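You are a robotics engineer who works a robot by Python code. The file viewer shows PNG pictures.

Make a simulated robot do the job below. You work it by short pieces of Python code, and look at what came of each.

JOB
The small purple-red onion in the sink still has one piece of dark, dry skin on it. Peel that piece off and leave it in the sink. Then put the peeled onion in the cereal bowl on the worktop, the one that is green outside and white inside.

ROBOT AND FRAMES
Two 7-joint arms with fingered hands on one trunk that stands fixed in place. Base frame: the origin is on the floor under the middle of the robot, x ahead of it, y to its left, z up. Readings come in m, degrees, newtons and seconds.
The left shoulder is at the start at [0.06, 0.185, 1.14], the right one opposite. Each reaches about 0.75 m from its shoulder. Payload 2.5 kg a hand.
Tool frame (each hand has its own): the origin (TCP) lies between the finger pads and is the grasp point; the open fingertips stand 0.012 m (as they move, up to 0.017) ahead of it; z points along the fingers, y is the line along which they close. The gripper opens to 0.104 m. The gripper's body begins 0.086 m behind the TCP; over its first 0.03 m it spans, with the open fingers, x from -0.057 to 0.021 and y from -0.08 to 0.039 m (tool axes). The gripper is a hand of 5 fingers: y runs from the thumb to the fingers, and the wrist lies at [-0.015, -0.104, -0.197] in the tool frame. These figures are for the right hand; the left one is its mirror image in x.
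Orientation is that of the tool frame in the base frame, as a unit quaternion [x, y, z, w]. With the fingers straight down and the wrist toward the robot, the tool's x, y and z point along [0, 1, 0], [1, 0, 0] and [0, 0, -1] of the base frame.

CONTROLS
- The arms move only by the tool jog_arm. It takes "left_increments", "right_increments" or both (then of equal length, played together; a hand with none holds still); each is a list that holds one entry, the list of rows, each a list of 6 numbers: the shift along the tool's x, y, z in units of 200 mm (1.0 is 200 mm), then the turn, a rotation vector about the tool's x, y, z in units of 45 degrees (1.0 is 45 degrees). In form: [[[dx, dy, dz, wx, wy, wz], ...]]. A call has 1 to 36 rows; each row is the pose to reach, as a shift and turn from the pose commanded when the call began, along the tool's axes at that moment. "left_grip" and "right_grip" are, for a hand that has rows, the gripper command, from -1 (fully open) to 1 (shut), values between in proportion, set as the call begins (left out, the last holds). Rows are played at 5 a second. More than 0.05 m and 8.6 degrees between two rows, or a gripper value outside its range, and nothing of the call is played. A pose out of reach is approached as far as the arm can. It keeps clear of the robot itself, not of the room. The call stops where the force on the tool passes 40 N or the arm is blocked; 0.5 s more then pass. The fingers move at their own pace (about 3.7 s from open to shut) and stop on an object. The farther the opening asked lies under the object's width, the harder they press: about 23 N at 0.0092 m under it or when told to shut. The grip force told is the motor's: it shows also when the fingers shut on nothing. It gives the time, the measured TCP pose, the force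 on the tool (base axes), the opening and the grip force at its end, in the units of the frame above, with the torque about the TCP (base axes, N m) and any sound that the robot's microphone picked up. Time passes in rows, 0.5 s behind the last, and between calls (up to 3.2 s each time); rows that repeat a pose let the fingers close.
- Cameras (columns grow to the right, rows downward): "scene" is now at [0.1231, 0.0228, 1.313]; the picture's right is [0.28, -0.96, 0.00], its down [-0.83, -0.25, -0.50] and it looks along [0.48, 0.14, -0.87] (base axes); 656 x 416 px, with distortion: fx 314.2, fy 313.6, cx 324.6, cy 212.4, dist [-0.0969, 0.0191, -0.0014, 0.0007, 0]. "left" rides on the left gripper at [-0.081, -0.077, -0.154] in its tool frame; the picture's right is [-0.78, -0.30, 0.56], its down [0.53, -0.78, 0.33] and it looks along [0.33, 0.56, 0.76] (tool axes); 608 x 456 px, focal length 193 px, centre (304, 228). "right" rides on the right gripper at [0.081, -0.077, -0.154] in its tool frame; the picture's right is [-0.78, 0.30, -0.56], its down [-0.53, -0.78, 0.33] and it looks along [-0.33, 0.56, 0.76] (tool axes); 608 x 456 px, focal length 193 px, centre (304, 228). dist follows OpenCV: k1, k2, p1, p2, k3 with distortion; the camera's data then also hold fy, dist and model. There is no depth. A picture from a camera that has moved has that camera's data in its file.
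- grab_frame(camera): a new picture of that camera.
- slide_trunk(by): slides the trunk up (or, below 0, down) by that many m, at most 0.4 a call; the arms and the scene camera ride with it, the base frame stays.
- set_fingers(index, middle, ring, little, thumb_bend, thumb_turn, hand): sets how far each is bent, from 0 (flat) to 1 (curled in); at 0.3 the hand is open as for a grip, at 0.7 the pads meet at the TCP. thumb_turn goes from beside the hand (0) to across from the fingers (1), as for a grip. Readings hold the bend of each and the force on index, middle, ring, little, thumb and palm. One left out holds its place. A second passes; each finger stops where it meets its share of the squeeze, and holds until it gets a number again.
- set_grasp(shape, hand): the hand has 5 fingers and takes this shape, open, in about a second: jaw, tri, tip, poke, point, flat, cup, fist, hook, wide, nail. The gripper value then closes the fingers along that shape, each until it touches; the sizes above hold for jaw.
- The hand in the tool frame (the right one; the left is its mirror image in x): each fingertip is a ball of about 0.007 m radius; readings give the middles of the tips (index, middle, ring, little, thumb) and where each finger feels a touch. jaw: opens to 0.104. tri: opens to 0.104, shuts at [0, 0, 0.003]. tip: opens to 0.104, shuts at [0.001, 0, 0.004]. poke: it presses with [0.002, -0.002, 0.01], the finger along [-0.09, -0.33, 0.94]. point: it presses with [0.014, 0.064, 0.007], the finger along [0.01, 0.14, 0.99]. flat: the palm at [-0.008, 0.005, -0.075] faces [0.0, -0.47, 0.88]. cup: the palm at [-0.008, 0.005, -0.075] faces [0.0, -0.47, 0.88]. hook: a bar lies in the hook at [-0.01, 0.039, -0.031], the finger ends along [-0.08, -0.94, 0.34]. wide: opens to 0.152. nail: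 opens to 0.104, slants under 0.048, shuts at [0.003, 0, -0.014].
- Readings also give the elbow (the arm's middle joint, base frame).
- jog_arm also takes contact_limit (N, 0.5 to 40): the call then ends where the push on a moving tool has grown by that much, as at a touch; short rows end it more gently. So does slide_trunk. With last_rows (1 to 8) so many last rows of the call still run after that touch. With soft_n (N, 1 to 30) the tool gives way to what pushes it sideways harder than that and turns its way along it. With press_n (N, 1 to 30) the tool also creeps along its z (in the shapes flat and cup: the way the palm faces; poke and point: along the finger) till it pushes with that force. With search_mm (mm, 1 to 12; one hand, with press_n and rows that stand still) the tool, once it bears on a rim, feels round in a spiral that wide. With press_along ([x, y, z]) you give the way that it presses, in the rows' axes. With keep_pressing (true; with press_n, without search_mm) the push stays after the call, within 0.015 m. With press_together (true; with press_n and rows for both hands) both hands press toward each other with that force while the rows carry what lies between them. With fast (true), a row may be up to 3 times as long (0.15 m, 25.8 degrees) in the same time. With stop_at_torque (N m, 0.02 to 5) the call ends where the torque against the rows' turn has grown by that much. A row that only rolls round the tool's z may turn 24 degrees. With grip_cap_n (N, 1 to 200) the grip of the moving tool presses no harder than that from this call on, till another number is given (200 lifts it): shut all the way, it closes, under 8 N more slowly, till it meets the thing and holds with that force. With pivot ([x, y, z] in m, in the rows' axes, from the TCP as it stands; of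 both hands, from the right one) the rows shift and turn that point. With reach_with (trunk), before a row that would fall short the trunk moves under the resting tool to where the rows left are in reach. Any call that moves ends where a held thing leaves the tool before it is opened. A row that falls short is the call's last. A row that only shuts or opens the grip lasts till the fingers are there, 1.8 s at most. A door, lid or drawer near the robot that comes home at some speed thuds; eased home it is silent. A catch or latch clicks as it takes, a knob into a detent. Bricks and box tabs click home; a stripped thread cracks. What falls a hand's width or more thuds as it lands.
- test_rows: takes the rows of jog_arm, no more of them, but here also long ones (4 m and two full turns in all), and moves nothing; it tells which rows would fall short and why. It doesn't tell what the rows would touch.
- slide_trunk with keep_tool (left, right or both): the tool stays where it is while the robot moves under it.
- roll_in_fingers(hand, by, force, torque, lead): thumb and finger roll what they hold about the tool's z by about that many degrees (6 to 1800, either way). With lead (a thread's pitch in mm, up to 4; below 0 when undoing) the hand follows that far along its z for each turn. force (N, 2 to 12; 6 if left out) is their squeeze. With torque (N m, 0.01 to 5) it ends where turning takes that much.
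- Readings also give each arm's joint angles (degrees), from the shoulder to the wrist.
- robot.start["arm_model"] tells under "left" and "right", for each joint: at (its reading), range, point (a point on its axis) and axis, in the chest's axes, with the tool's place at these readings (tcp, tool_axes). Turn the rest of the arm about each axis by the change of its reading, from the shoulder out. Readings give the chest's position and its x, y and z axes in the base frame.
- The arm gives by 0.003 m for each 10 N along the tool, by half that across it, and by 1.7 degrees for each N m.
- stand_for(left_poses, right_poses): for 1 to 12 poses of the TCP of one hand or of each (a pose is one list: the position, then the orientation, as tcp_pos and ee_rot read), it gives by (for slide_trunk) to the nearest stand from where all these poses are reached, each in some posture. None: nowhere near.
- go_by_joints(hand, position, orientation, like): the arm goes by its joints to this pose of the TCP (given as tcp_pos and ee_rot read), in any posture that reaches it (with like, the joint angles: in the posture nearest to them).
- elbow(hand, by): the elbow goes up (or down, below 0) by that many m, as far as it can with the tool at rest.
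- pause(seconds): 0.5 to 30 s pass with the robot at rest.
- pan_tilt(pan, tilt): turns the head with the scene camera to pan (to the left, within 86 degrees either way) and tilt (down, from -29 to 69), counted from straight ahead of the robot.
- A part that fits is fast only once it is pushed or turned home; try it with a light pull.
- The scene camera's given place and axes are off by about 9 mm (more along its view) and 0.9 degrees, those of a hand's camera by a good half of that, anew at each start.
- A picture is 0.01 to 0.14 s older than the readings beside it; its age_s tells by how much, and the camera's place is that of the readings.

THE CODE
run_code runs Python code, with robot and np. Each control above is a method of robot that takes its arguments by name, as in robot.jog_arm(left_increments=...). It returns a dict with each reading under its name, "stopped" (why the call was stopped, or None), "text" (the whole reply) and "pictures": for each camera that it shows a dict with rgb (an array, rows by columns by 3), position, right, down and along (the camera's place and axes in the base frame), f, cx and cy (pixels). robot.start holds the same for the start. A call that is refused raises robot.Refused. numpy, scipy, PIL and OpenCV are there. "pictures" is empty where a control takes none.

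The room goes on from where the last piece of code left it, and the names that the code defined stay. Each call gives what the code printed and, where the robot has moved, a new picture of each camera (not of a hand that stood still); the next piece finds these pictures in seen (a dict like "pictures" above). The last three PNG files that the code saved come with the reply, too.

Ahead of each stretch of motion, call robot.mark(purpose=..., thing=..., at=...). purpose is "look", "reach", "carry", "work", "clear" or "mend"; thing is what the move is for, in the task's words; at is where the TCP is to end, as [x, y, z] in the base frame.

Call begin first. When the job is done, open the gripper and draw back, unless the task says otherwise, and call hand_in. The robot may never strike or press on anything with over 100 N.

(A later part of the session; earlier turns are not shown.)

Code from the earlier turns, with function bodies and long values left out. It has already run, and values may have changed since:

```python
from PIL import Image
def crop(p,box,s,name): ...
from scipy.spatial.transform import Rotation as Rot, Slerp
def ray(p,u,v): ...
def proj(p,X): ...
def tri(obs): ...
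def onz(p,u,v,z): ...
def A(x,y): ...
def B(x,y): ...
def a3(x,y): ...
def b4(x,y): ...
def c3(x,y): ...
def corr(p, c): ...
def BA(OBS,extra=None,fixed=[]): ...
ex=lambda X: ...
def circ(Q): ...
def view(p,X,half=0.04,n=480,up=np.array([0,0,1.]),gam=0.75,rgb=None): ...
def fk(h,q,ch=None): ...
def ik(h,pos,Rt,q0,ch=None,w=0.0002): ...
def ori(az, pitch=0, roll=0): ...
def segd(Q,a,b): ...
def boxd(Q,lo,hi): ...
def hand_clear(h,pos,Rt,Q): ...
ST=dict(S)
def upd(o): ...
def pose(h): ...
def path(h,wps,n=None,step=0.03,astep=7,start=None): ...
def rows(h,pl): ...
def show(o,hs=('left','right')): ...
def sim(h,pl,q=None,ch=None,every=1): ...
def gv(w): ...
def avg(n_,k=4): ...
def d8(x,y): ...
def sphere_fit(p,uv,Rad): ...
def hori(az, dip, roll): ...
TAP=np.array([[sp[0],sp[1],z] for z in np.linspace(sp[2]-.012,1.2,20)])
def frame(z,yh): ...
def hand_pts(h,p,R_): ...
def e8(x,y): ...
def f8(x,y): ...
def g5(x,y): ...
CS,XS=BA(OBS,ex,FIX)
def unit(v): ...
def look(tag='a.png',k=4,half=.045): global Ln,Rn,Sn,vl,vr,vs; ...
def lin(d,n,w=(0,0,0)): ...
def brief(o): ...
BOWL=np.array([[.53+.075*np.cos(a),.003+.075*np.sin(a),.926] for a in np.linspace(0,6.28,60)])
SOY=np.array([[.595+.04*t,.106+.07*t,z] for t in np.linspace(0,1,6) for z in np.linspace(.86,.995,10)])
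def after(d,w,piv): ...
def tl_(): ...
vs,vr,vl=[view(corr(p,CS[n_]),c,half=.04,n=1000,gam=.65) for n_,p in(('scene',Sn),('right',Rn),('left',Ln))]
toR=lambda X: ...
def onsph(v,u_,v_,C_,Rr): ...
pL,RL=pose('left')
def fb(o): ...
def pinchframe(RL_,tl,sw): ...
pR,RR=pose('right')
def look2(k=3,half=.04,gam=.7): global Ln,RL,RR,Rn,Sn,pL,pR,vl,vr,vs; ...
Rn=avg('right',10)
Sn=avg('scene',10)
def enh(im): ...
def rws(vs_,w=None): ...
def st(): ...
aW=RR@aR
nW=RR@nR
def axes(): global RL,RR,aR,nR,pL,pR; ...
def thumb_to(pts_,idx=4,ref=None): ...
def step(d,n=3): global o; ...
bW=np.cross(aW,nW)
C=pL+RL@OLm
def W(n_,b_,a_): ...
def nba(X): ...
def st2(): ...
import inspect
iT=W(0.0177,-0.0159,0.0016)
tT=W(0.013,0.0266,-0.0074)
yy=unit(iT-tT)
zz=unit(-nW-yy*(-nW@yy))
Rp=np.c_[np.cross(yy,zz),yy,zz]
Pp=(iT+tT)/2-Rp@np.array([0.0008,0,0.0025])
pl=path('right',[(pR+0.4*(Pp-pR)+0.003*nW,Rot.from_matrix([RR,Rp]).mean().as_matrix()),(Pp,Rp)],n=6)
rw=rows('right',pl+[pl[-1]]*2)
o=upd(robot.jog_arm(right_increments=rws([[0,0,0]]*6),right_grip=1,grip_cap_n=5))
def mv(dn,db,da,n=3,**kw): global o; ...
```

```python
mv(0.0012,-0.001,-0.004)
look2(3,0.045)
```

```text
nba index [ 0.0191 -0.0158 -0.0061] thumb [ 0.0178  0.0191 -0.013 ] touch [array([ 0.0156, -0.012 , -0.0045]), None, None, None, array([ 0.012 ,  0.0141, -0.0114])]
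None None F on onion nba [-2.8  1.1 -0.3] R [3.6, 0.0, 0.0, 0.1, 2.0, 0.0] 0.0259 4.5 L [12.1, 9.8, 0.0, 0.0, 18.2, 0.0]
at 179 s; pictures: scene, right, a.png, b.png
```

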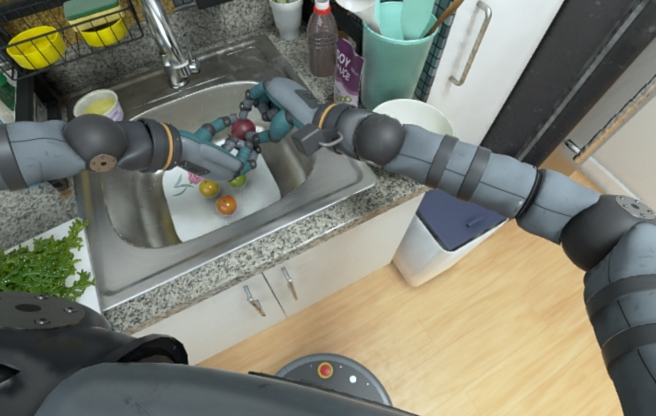

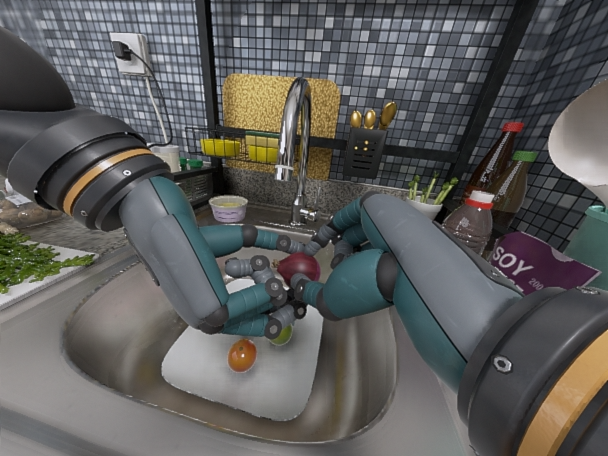

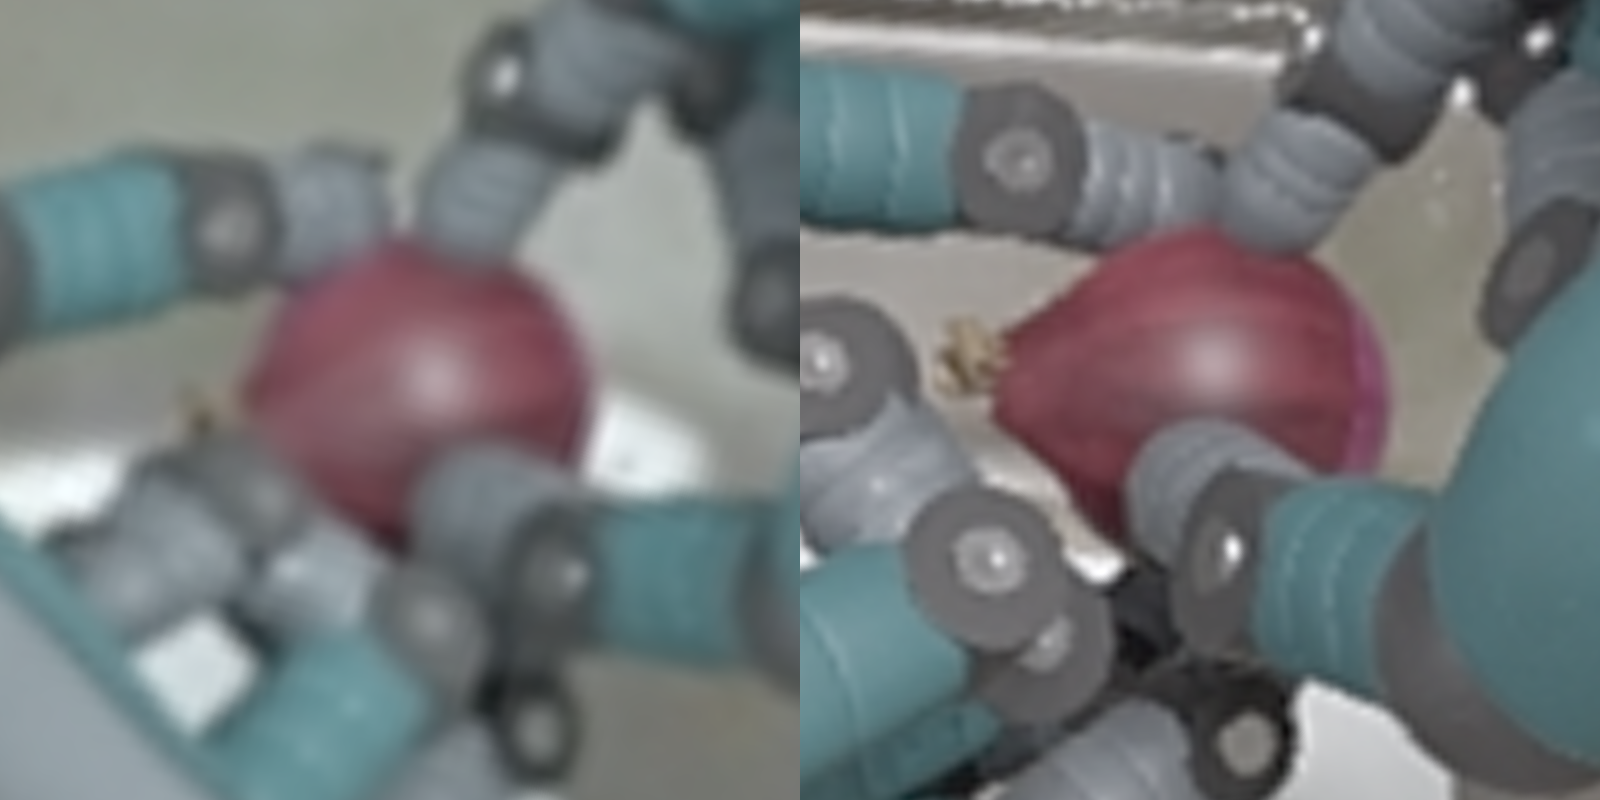

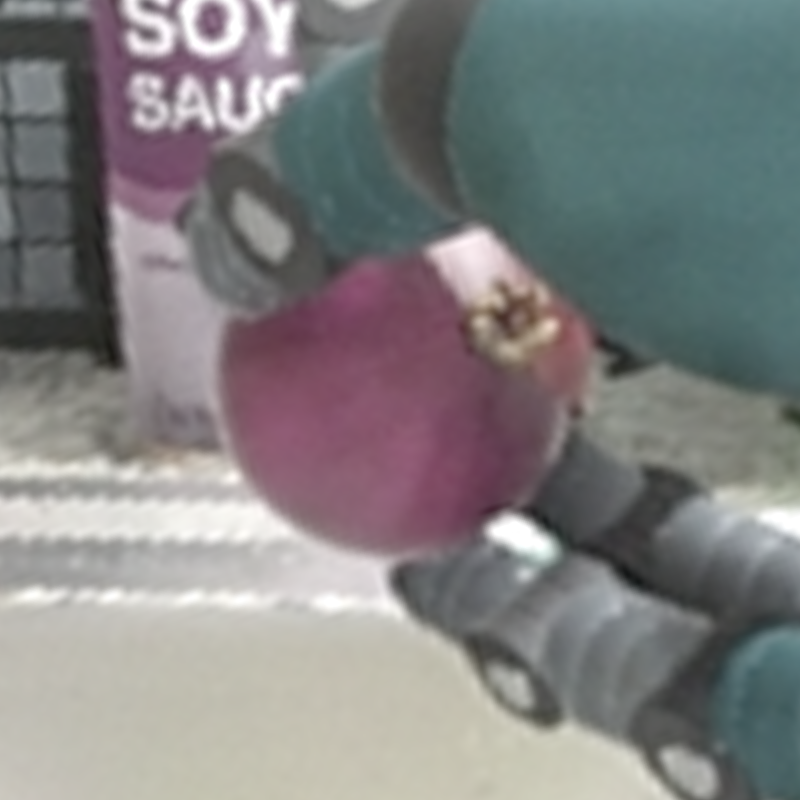

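```python
V179=(vs,vr,vl)
axes()
robot.mark(purpose='reach',thing='dry skin on the onion',at=list(map(float,Pp)))
d=RR.T@(Pp+0.002*nW-pR)
o=upd(robot.jog_arm(right_increments=rws([[0,0,0],[0,0,0],d*0.1,d*0.4,d*0.75,d,d]),right_grip=float(gv(0.041)),grip_cap_n=8))
st2()
look2(4,0.045)
```

```text
nba index [ 0.0171 -0.0196  0.0033] thumb [ 0.0135  0.0348 -0.0078] touch []
None None F on onion nba [-0.5  0.1 -0.1] R [0.0, 0.0, 0.1, 0.0, 0.0, 0.0] 0.0411 0.0 L [11.4, 9.8, 0.0, 0.0, 18.9, 0.0]
at 182 s; pictures: scene, right, a.png, b.png
```

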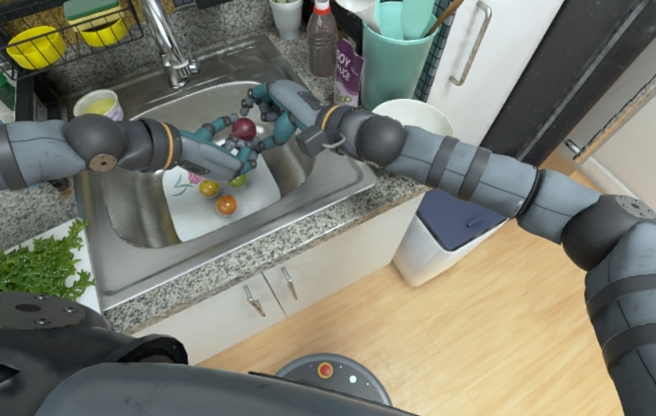

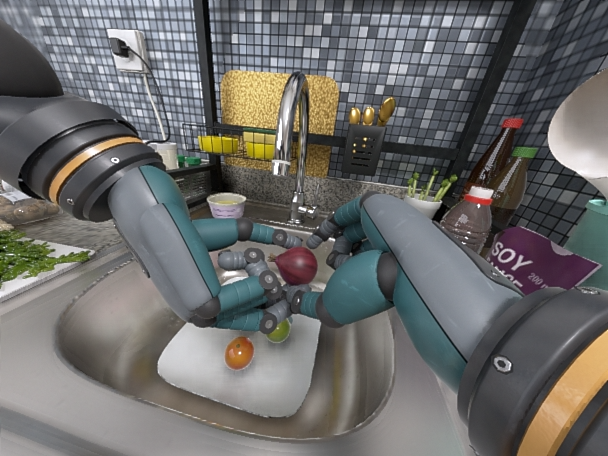

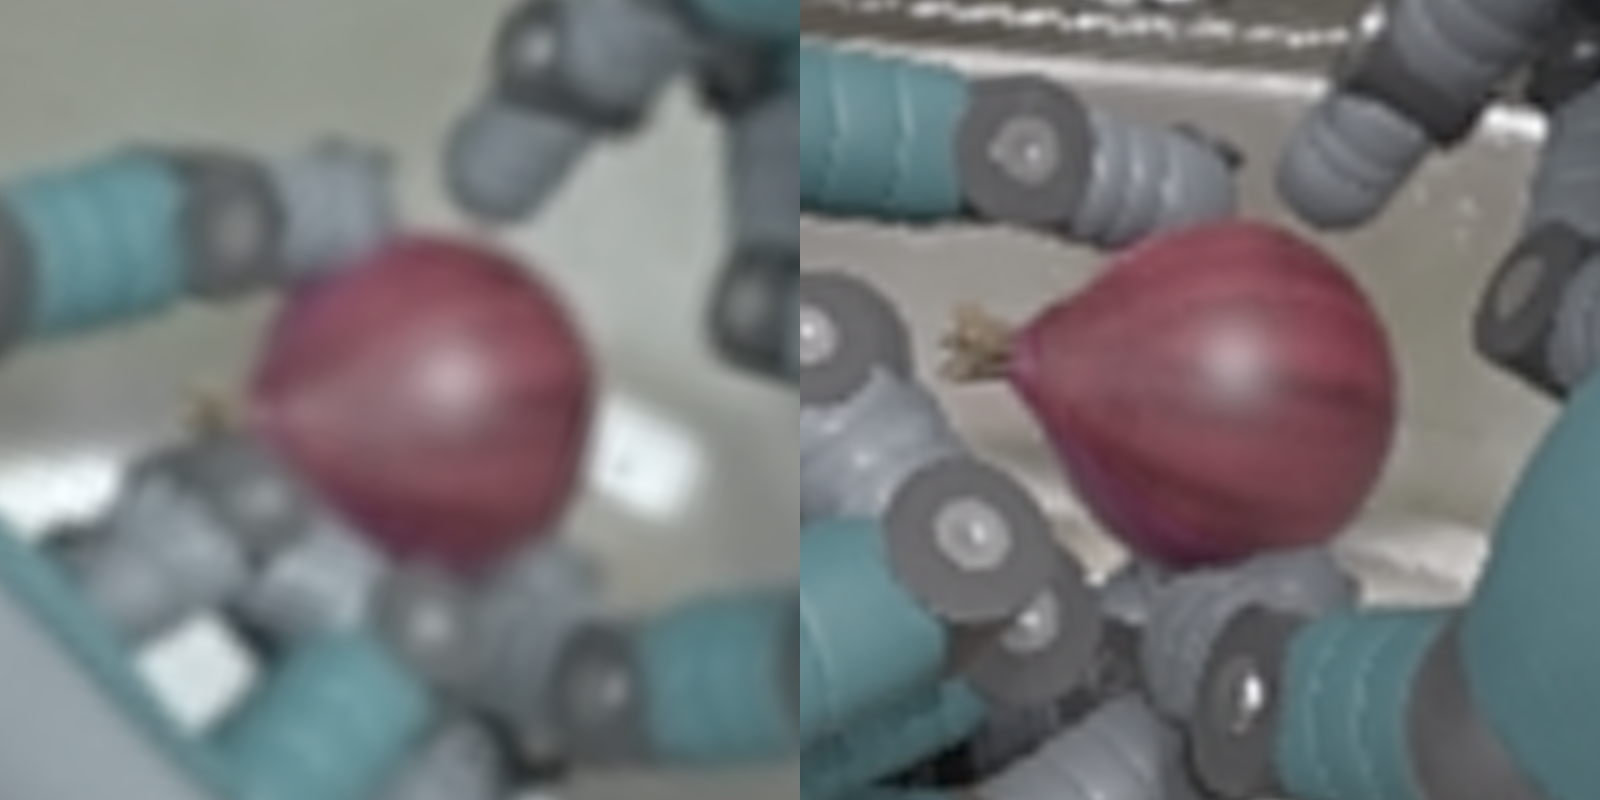

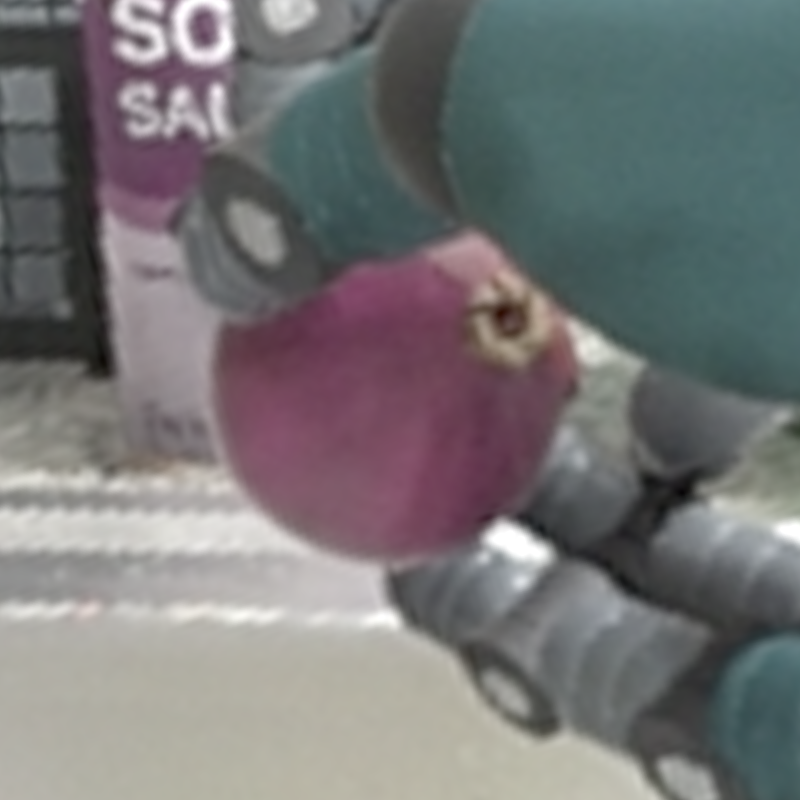

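```python
print([l for l in o['text'].split('\n') if 'heard' in l or 'sound' in l])
cc=W(0.01,0.015,-0.02)
ws,wr,wl=[view(corr(p,CS[n_]),cc,half=0.065,n=900,gam=0.6) for n_,p in(('scene',Sn),('right',Rn),('left',avg('left',3)))]
Image.fromarray(np.hstack([ws['rgb'],wr['rgb']])).save('a.png');Image.fromarray(wl['rgb']).save('b.png')
for v in (ws,wr,wl):print(nba(np.array(v['position'])))
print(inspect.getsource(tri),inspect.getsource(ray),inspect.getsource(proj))
print('down-facing', hori(-25,52,-20)[:,0])
```

```text
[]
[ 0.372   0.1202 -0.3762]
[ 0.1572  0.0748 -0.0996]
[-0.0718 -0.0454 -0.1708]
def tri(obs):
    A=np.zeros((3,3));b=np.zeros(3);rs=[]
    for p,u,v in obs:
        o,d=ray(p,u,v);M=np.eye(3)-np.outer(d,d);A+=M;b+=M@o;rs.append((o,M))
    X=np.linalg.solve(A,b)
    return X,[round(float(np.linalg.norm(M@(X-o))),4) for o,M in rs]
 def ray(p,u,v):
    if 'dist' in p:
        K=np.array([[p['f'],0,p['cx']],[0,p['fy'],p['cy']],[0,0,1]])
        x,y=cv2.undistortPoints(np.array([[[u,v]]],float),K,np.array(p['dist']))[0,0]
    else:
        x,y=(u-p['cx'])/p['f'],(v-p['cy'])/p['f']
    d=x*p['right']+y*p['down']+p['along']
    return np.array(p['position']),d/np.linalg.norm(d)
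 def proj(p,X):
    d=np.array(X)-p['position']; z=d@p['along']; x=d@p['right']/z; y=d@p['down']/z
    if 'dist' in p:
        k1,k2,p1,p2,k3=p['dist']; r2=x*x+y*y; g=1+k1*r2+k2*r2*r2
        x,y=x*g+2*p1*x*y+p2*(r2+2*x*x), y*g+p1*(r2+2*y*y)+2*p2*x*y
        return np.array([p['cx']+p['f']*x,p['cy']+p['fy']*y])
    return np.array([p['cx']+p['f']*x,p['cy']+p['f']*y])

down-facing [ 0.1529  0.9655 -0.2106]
at 182 s; pictures: a.png, b.png
```

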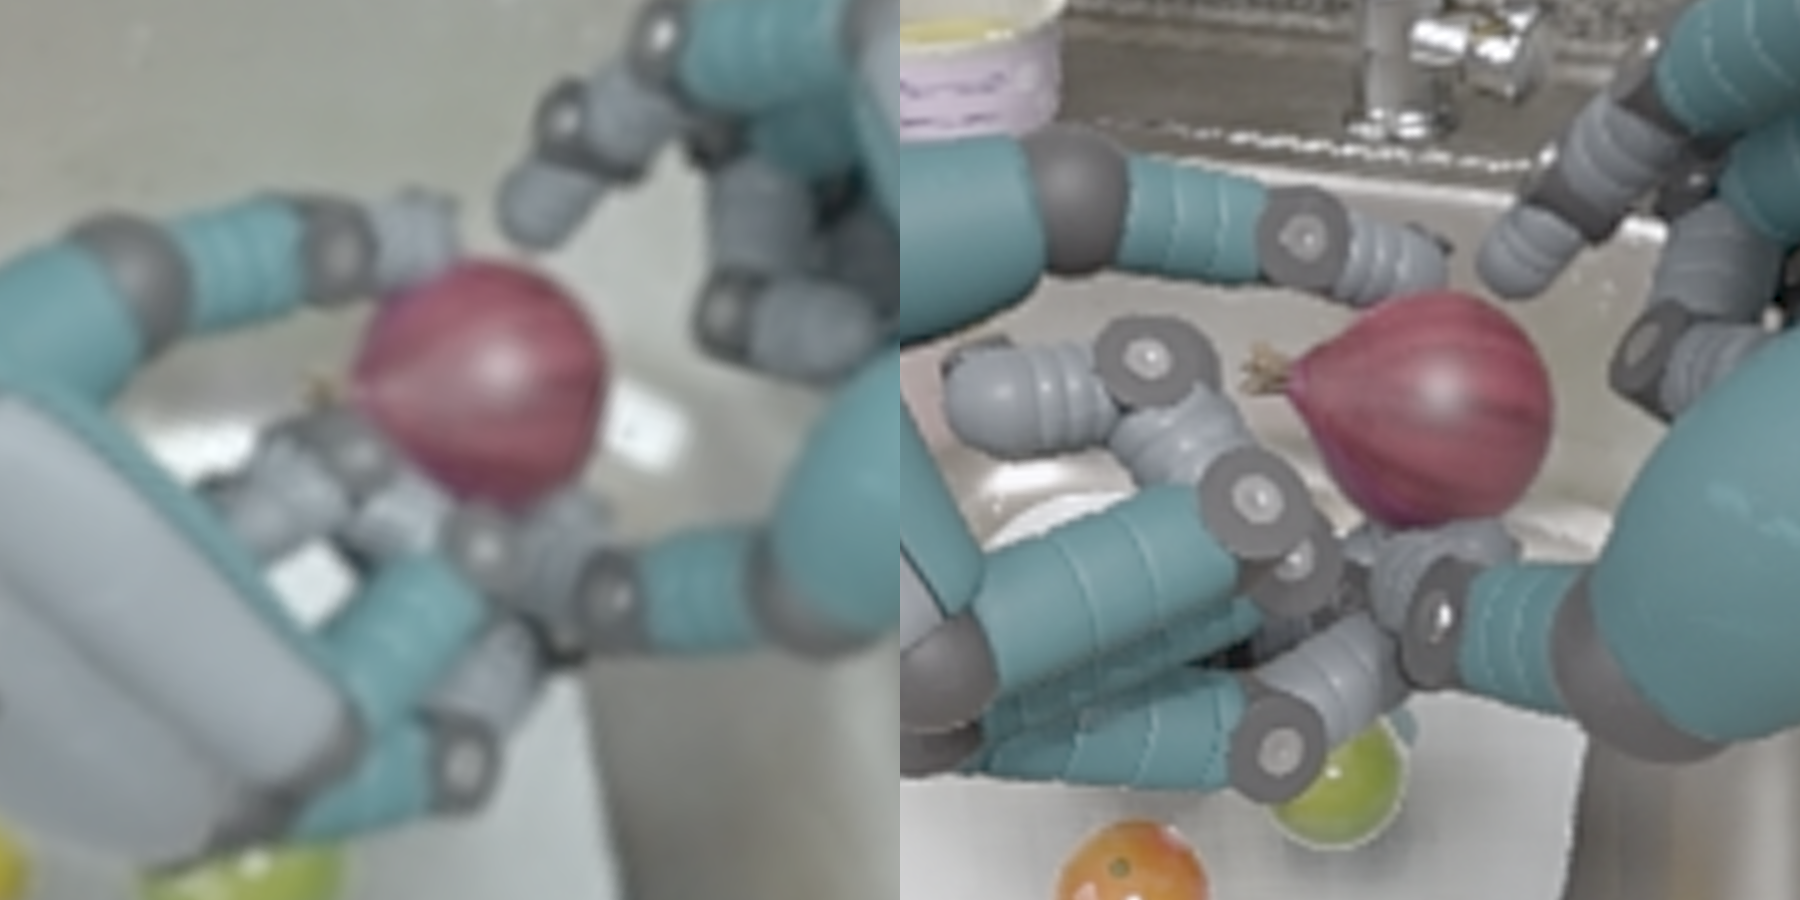

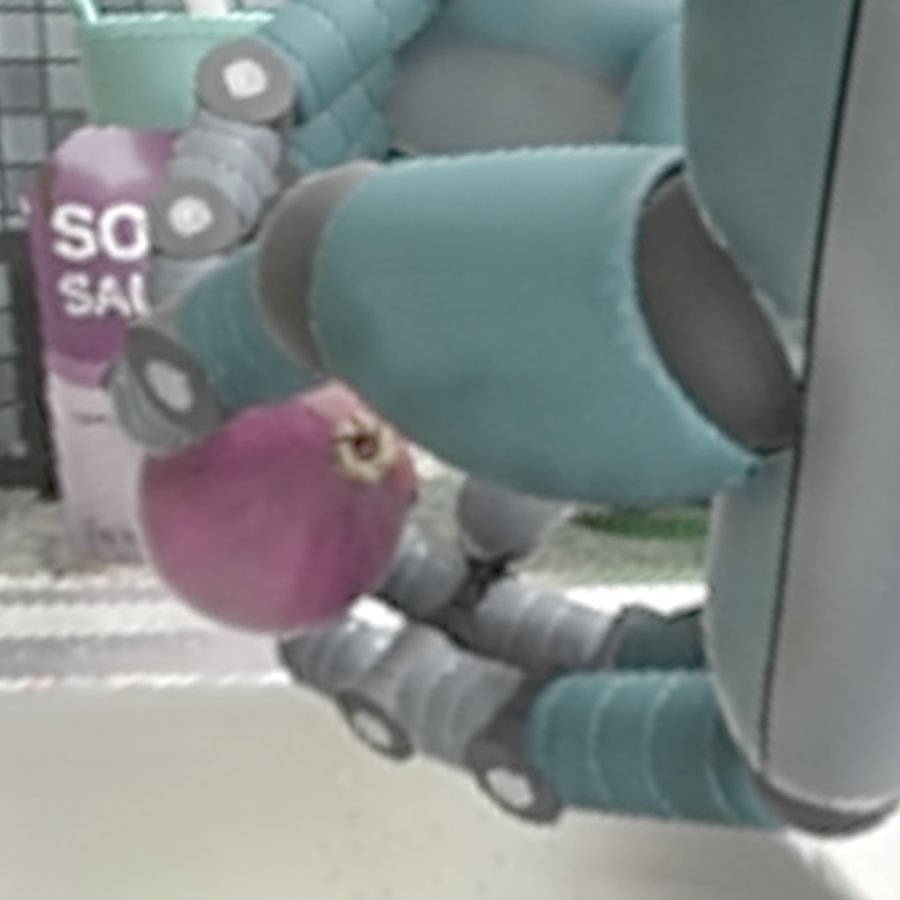

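```python
pts={'littlePIP':((485,550),(358,498)),'littleDIP':((352,458),(248,357)),'midPIP':((465,765),(379,750)),'RthumbDIP':((610,598),(540,615)),'tuft':((318,385),(362,368)),'LthumbDIP':((338,255),(403,238)),'Ridx':((537,207),(615,260)),'onion':((482,381),(538,408))}
for k,(s,r) in pts.items():
    X,e=tri([(ws,*s),(wr,*r)]);print(k,nba(X),np.round(RL.T@(X-pL),4),e)
# ring PIP: right ray on plane x_L
def onx(v,u,w,x):
    o_,d_=ray(v,u,w);t=(x-(o_-pL)@RL[:,0])/(d_@RL[:,0]);return o_+t*d_
for nm,u,w,x in (('littlePIP',358,498,.052),('ringPIP',393,562,.037),('midPIP',379,750,.02),('onion',538,408,.0014)):
    X=onx(wr,u,w,x);print(nm,nba(X),np.round(RL.T@(X-pL),4))
for nm,u,w,x in (('idxDIP',372,725,-.0195),('idxPIP',508,790,-.0195),('midDIP',470,605,.009),('midPIP',635,645,.01)):
    X=onx(wl,u,w,x);print(nm,nba(X),np.round(RL.T@(X-pL),4))
fr=ST['right_fingertips'];fl=ST['left_fingertips']
for v in (ws,wr,wl):print([np.round(proj(v,pR+RR@fr[i])) for i in (0,4)],[np.round(proj(v,pL+RL@fl[i])) for i in (0,1,3,4)])
```

```text
littlePIP [ 0.0404  0.0367 -0.0477] [ 0.0514  0.0076 -0.0449] [0.0012, 0.0012]
littleDIP [ 0.033   0.0208 -0.0597] [ 0.0401 -0.0088 -0.0526] [0.0013, 0.0013]
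midPIP [-0.0022  0.0579 -0.0212] [ 0.0158  0.0459 -0.0298] [0.001, 0.001]
RthumbDIP [ 0.0309  0.043  -0.0172] [ 0.0435  0.0249 -0.0186] [0.001, 0.001]
tuft [-0.0041 -0.0002 -0.0288] [-0.0018 -0.0093 -0.0207] [0.0001, 0.0001]
LthumbDIP [ 0.0091 -0.016  -0.0304] [ 0.0066 -0.0277 -0.0164] [0.0006, 0.0006]
Ridx [ 0.0185 -0.0194  0.0023] [ 0.0142 -0.0233  0.0167] [0.0001, 0.0001]
onion [0.0005 0.0011 0.0004] [ 0.0026 -0.0005  0.0072] [0.0008, 0.0008]
littlePIP [ 0.0413  0.0358 -0.0477] [ 0.052   0.0065 -0.0446]
ringPIP [ 0.0254  0.0375 -0.0351] [ 0.037   0.0159 -0.0346]
midPIP [ 0.0023  0.0575 -0.0235] [ 0.02    0.0436 -0.0315]
onion [-0.0003 -0.0002  0.0015] [ 0.0014 -0.0011  0.0085]
idxDIP [-0.0285  0.022  -0.01  ] [-0.0195  0.023  -0.0114]
idxPIP [-0.0329  0.0366 -0.0261] [-0.0195  0.0327 -0.0313]
midDIP [-0.0023  0.0346 -0.0016] [ 0.009   0.0304 -0.0045]
midPIP [-0.006   0.0498 -0.0263] [ 0.01    0.0379 -0.0327]
[array([536., 209.]), array([560., 567.])] [array([462., 526.]), array([561., 518.]), array([248., 515.]), array([408., 240.])]
[array([614., 264.]), array([527., 594.])] [array([496., 548.]), array([571., 558.]), array([ 79., 400.]), array([498., 275.])]
[array([204., 345.]), array([520., 510.])] [array([343., 653.]), array([395., 568.]), array([814., 245.]), array([179., 406.])]
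at 182 s; pictures: none, as the robot has not moved
```

```python
def segd(p,a,b):
    t=np.clip((p-a)@(b-a)/((b-a)@(b-a)),0,1);return np.linalg.norm(p-a-t*(b-a))
A=np.array
LS={'mid1':(A([.001,.025,.0065]),A([-.003,.036,-.004]),.0075),'mid2':(A([-.003,.036,-.004]),A([-.007,.055,-.022]),.0085),
 'ringPIP':(A([.012,.040,-.033]),A([.022,.038,-.035]),.009),'ring2':(A([.018,.039,-.034]),A([.016,.018,-.046]),.008),'litPIP':(A([.028,.038,-.046]),A([.038,.036,-.048]),.009),
 'th1':(A([.002,-.021,-.008]),A([.001,-.017,-.029]),.0075)}
def mk(iT,tT,tau):
    i_,t_=W(*iT),W(*tT);yy=unit(i_-t_);zz=unit(-nW-yy*(-nW@yy));R_=np.c_[np.cross(yy,zz),yy,zz]
    R_=R_@Rot.from_euler('y',tau,degrees=True).as_matrix()
    return (i_+t_)/2-R_@A([0.0002,0,0.0035]),R_
def clr(p,R_,half=0.0275):
    P={'tt':([0,-half,.0025],.0075),'tD':([0,-half-.0075,-.014],.0095),'tM':([0,-half-.012,-.03],.01),'it':([0,half,.0035],.006),'iD':([0.001,half+.008,-.011],.008)}
    out={}
    for k,(x,r) in P.items():
        X=nba(p+R_@A(x));d={kk:segd(X,a,b)-rr-r for kk,(a,b,rr) in LS.items()};kk=min(d,key=d.get);out[k]=(kk,round(d[kk]*1000,1))
    return out
print('now',clr(pR,RR))
for tau in (0,15,25,35):
  for tT in ((0.003,0.024,-0.014),(0.003,0.0228,-0.016),(0.002,0.021,-0.018)):
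    p,R_=mk((0.0058,-0.0195,0.009),tT,tau);print(tau,tT[2],np.round(R_[:,2]@aW,2),clr(p,R_))
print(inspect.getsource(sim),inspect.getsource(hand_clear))
```

```text
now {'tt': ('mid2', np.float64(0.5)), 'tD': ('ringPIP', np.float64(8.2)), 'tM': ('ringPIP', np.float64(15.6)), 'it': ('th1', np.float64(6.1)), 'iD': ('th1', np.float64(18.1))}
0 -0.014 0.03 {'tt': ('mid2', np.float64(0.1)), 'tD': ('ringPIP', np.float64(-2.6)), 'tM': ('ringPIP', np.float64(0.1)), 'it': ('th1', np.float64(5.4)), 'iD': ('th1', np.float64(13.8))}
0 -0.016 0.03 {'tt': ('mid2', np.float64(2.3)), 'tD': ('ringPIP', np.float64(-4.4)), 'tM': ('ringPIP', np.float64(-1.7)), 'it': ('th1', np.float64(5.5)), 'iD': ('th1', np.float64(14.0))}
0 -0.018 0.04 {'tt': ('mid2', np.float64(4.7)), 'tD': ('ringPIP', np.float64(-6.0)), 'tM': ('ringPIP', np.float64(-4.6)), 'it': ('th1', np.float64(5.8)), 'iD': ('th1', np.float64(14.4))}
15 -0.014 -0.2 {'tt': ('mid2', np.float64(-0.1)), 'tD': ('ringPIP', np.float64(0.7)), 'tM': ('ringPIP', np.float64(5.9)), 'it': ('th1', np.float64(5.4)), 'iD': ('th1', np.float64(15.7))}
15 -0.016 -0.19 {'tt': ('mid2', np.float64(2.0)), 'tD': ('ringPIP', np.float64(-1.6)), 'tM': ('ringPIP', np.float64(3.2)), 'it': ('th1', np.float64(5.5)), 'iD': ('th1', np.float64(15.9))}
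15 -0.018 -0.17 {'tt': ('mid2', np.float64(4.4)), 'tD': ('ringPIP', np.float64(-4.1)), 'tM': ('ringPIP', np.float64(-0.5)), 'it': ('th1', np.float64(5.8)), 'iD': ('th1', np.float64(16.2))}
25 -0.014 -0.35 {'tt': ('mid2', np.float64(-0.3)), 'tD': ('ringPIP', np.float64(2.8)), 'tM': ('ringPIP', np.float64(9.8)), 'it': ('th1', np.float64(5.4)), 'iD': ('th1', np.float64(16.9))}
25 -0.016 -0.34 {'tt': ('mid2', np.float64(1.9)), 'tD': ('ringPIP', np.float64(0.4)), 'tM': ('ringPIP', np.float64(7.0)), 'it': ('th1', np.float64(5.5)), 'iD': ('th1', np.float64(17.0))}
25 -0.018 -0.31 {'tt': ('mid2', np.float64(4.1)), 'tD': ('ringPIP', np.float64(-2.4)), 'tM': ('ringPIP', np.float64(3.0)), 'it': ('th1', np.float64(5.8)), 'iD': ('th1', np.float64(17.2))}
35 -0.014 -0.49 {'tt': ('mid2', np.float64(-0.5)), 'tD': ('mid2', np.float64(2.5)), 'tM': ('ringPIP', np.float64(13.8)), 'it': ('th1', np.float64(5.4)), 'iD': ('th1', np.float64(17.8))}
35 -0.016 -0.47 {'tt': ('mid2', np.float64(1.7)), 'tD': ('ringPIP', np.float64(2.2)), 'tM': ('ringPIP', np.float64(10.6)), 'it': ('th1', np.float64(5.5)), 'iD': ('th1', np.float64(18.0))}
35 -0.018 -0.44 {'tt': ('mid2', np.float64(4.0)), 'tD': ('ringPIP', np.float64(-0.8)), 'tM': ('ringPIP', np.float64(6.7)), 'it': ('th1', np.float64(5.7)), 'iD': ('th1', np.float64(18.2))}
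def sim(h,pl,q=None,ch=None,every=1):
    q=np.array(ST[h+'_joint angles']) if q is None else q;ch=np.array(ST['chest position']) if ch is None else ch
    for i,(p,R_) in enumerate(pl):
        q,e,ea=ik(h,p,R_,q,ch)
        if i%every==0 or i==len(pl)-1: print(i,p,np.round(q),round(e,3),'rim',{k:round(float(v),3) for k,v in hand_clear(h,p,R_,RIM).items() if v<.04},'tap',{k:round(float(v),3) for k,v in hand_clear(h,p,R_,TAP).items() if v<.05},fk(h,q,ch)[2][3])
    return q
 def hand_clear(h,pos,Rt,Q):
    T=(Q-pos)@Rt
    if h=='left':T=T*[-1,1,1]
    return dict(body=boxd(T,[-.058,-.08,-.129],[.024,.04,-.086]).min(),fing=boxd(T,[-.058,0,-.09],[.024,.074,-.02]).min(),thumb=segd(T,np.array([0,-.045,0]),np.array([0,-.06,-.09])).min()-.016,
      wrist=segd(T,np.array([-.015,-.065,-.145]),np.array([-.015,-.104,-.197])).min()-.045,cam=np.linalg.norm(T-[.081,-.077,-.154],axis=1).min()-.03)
at 182 s; pictures: none, as the robot has not moved
```

```python
P2,R2=mk((0.006,-0.0203,0.0075),(0.003,0.0232,-0.0155),28)
pl=path('right',[(P2-0.015*R2[:,2],R2),(P2,R2)],step=0.005,astep=6)
print(len(pl))
q=sim('right',pl,every=3)
for p,R_ in pl:print(min(v[1] for v in clr(p,R_).values()),nba(p+R_@A([0,-.0285,.0025])),nba(p+R_@A([0,.027,.0035])))
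for Q in (SOY,BOWL):print({k:round(float(v),3) for k,v in hand_clear('right',P2-0.03*R2[:,2],R2,Q).items()})
print('wrist',P2+R2@A([-.015,-.104,-.197]),'cam',P2+R2@A([.081,-.077,-.154]))
print(robot.test_rows(right_increments=rows('right',pl))['text'])
```

```text
10
Traceback (most recent call last):
  File "code85", line 4, in <module>
    q=sim('right',pl,every=3)
  File "code7", line 31, in sim
    if i%every==0 or i==len(pl)-1: print(i,p,np.round(q),round(e,3),'rim',{k:round(float(v),3) for k,v in hand_clear(h,p,R_,RIM).items() if v<.04},'tap',{k:round(float(v),3) for k,v in hand_clear(h,p,R_,TAP).items() if v<.05},fk(h,q,ch)[2][3])
                                                                                                          ~~~~~~~~~~^^^^^^^^^^^^
  File "code6", line 35, in hand_clear
    return dict(body=boxd(T,[-.058,-.08,-.129],[.024,.04,-.086]).min(),fing=boxd(T,[-.058,0,-.09],[.024,.074,-.02]).min(),thumb=segd(T,np.array([0,-.045,0]),np.array([0,-.06,-.09])).min()-.016,
                                                                                                                                ~~~~^^^^^^^^^^^^^^^^^^^^^^^^^^^^^^^^^^^^^^^^^^^^^^^^^
  File "code84", line 2, in segd
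    t=np.clip((p-a)@(b-a)/((b-a)@(b-a)),0,1);return np.linalg.norm(p-a-t*(b-a))
                                                                       ~^^~~~~
ValueError: operands could not be broadcast together with shapes (400,) (3,)
at 182 s; pictures: none, as the robot has not moved
```

```python
def segd(p,a,b):
    t=np.clip((p-a)@(b-a)/((b-a)@(b-a)),0,1);return np.linalg.norm(p-a-np.multiply.outer(t,b-a),axis=-1)
q=sim('right',pl,every=3)
for p,R_ in pl:print(min(v[1] for v in clr(p,R_).values()),nba(p+R_@A([0,-.0285,.0025])),nba(p+R_@A([0,.027,.0035])))
for Q in (SOY,BOWL):print({k:round(float(v),3) for k,v in hand_clear('right',P2-0.03*R2[:,2],R2,Q).items()})
print('wrist',P2+R2@A([-.015,-.104,-.197]),'cam',P2+R2@A([.081,-.077,-.154]))
print(robot.test_rows(right_increments=rows('right',pl))['text'])
```

```text
0 [0.4369 0.2488 0.9476] [  72.    7.  -93.   80. -139.    5. -110.] 0.0 rim {} tap {} [ 0.3168 -0.1992  1.0566]
3 [0.441  0.2473 0.9475] [  75.    6. -102.   72. -132.  -11.  -97.] 0.0 rim {} tap {} [ 0.3201 -0.1924  1.0664]
6 [0.4411 0.2483 0.947 ] [  74.    4. -106.   66. -130.  -21.  -87.] 0.0 rim {} tap {} [ 0.3188 -0.1827  1.0614]
9 [0.4361 0.2604 0.9428] [  73.    2. -106.   65. -129.  -20.  -88.] 0.0 rim {'body': 0.039} tap {} [ 0.3166 -0.1728  1.0556]
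1.0 [ 0.0134  0.0348 -0.0076] [ 0.0184 -0.019   0.005 ]
1.9 [ 0.0143  0.034  -0.0073] [ 0.0192 -0.0192  0.0079]
2.8 [ 0.0149  0.0332 -0.0076] [ 0.0197 -0.0192  0.0102]
3.6 [ 0.0155  0.0324 -0.0083] [ 0.0198 -0.019   0.012 ]
4.5 [ 0.0161  0.0317 -0.0094] [ 0.0197 -0.0188  0.0134]
5.5 [ 0.0167  0.0311 -0.0106] [ 0.0194 -0.0184  0.0144]
4.9 [ 0.0156  0.0306 -0.0113] [ 0.0181 -0.0186  0.0142]
2.6 [ 0.0118  0.0294 -0.013 ] [ 0.0142 -0.0199  0.0125]
1.1 [ 0.0064  0.0278 -0.0154] [ 0.0089 -0.0215  0.0101]
1.1 [ 0.0036  0.0269 -0.0167] [ 0.006  -0.0223  0.0088]
{'body': 0.051, 'fing': 0.062, 'thumb': 0.152, 'wrist': 0.103, 'cam': 0.171}
{'body': 0.027, 'fing': 0.071, 'thumb': 0.077, 'wrist': 0.0, 'cam': 0.112}
wrist [0.4255 0.038  0.9591] cam [0.3935 0.1026 1.0402]
every row is in reach
right fingertips at the last pose, as now bent (base frame): [[0.458, 0.277, 0.951], [0.452, 0.217, 0.95], [0.46, 0.205, 0.937], [0.465, 0.197, 0.927], [0.411, 0.251, 0.934]]
at 182 s; pictures: scene
```

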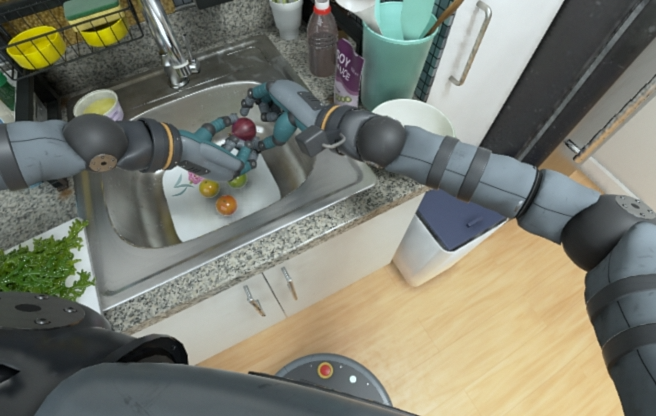

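```python
axes()
CL_,nL_,bL_,aL_=RL.T@(C-pL),RL.T@nW,RL.T@bW,RL.T@aW
def refr():
    global C,nW,bW,aW
    p_,R_=pose('left');C=p_+R_@CL_;nW,bW,aW=R_@nL_,R_@bL_,R_@aL_
up=A([-0.005,0,0.035])
print({k:round(float(v),3) for k,v in hand_clear('left',pL+up,RL,TAP).items()},{k:round(float(v),3) for k,v in hand_clear('right',P2+up,R2,TAP).items()})
for Q in (SOY,BOWL):print({k:round(float(v),3) for k,v in hand_clear('right',P2+up-0.015*R2[:,2],R2,Q).items()})
pl=path('right',[(P2-0.015*R2[:,2],R2)],n=9)
s=[0.04,0.14,0.28,0.44,0.6,0.75,0.88,0.96,1]
plR=[(p+up*k,R_) for (p,R_),k in zip(pl,s)];plL=[(pL+up*k,RL) for k in s]
robot.mark(purpose='reach',thing='dry skin on the onion',at=list(map(float,P2+up)))
o=upd(robot.jog_arm(right_increments=rows('right',plR+plR[-1:]),left_increments=rows('left',plL+plL[-1:])))
refr();st2();print(pL,o['left_mean force'] if 'left_mean force' in o else '')
look2(2,0.045)
```

```text
{'body': 0.105, 'fing': 0.1, 'thumb': 0.063, 'wrist': 0.128, 'cam': 0.142} {'body': 0.162, 'fing': 0.092, 'thumb': 0.131, 'wrist': 0.222, 'cam': 0.244}
{'body': 0.066, 'fing': 0.078, 'thumb': 0.164, 'wrist': 0.111, 'cam': 0.189}
{'body': 0.052, 'fing': 0.092, 'thumb': 0.106, 'wrist': 0.034, 'cam': 0.146}
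nba index [ 0.0182 -0.0175  0.0134] thumb [ 0.0164  0.0322 -0.0115] touch []
None None F on onion nba [ 0.3 -0.2  0.3] R [0.0, 0.0, 0.1, 0.1, 0.0, 0.0] 0.0411 0.1 L [11.4, 9.8, 0.2, 0.1, 19.0, 0.1]
[0.4265 0.2689 0.972 ]
at 184 s; pictures: scene, right, left, a.png, b.png
```

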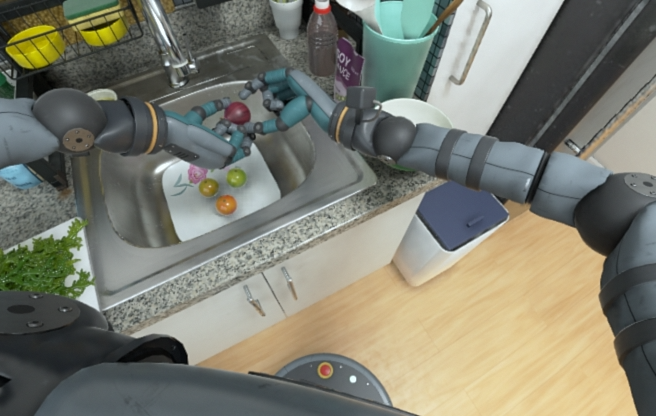

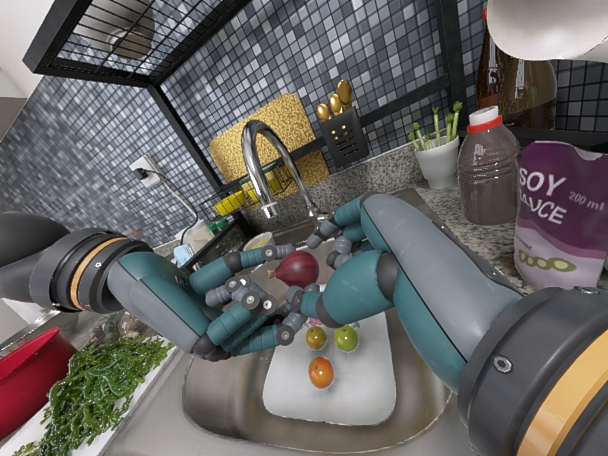

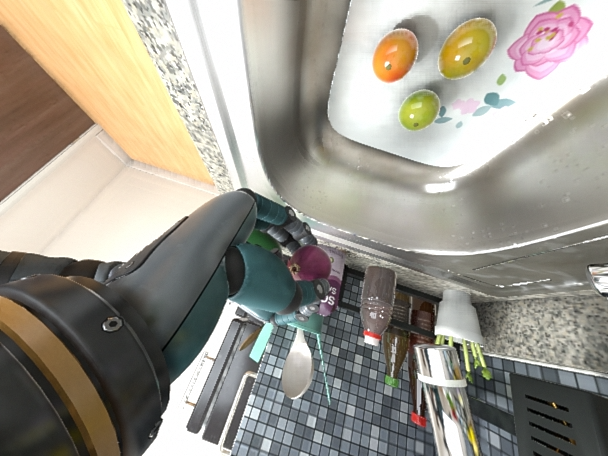

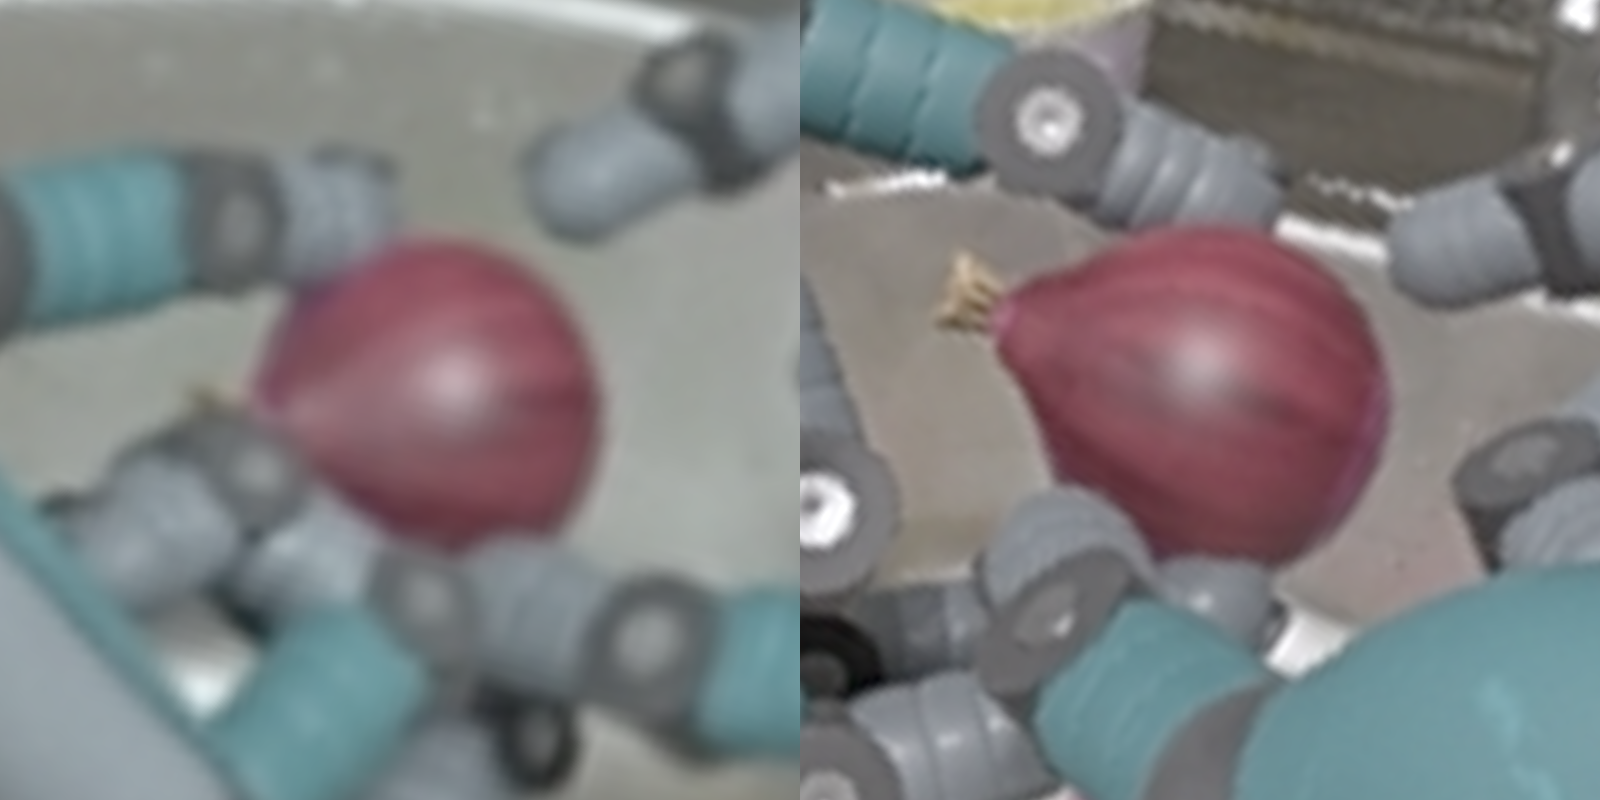

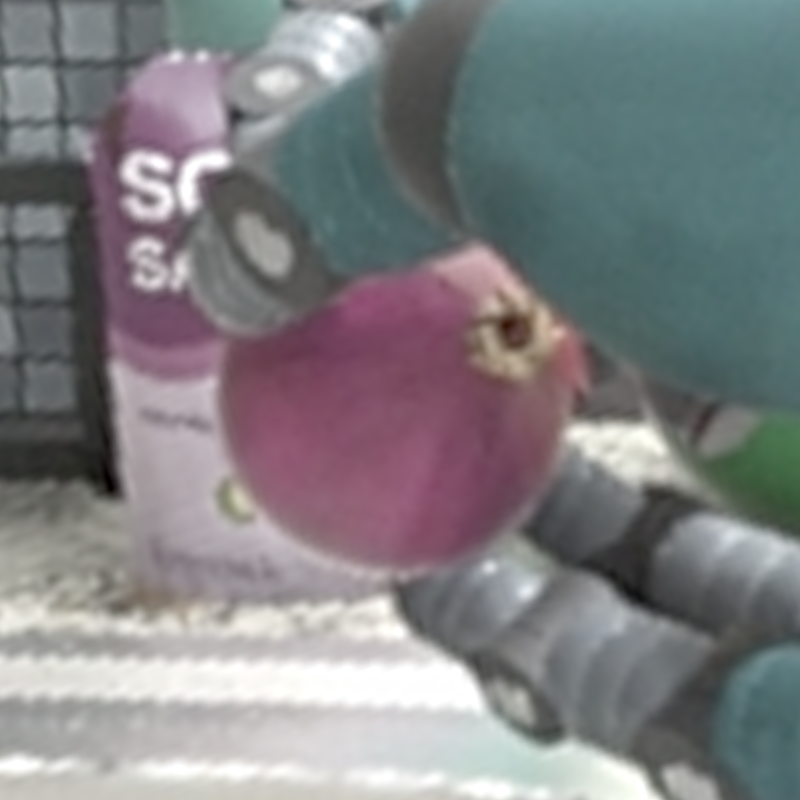

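```python
for k,(s_,r) in {'onion':((435,398),(414,400)),'LthumbDIP':((235,222),(248,120)),'tuft':((208,400),(166,298)),'Ridx':((580,188),(642,255))}.items():
    X,e=tri([(vs,*s_),(vr,*r)]);print(k,nba(X),e)
P2,R2=mk((0.006,-0.0203,0.0075),(0.003,0.0232,-0.0155),28)
pl=path('right',[(P2,R2)],n=4)
o=upd(robot.jog_arm(right_increments=rows('right',pl+pl[-1:]*2),contact_limit=3))
st2();look2(2,0.045)
```

```text
onion [ 0.0024  0.0024 -0.0007] [0.0002, 0.0002]
LthumbDIP [ 0.0089 -0.0158 -0.03  ] [0.0006, 0.0006]
tuft [-0.0029  0.0011 -0.0296] [0.0003, 0.0003]
Ridx [ 0.0193 -0.0167  0.0134] [0.0004, 0.0004]
nba index [ 0.0074 -0.0258  0.0089] thumb [ 0.0059  0.024  -0.0159] touch []
None None F on onion nba [-0.2  0.2  0.3] R [0.1, 0.0, 0.0, 0.0, 0.2, 0.0] 0.0413 0.1 L [11.4, 9.9, 0.0, 0.0, 19.0, 0.0]
at 185 s; pictures: scene, right, a.png, b.png
```

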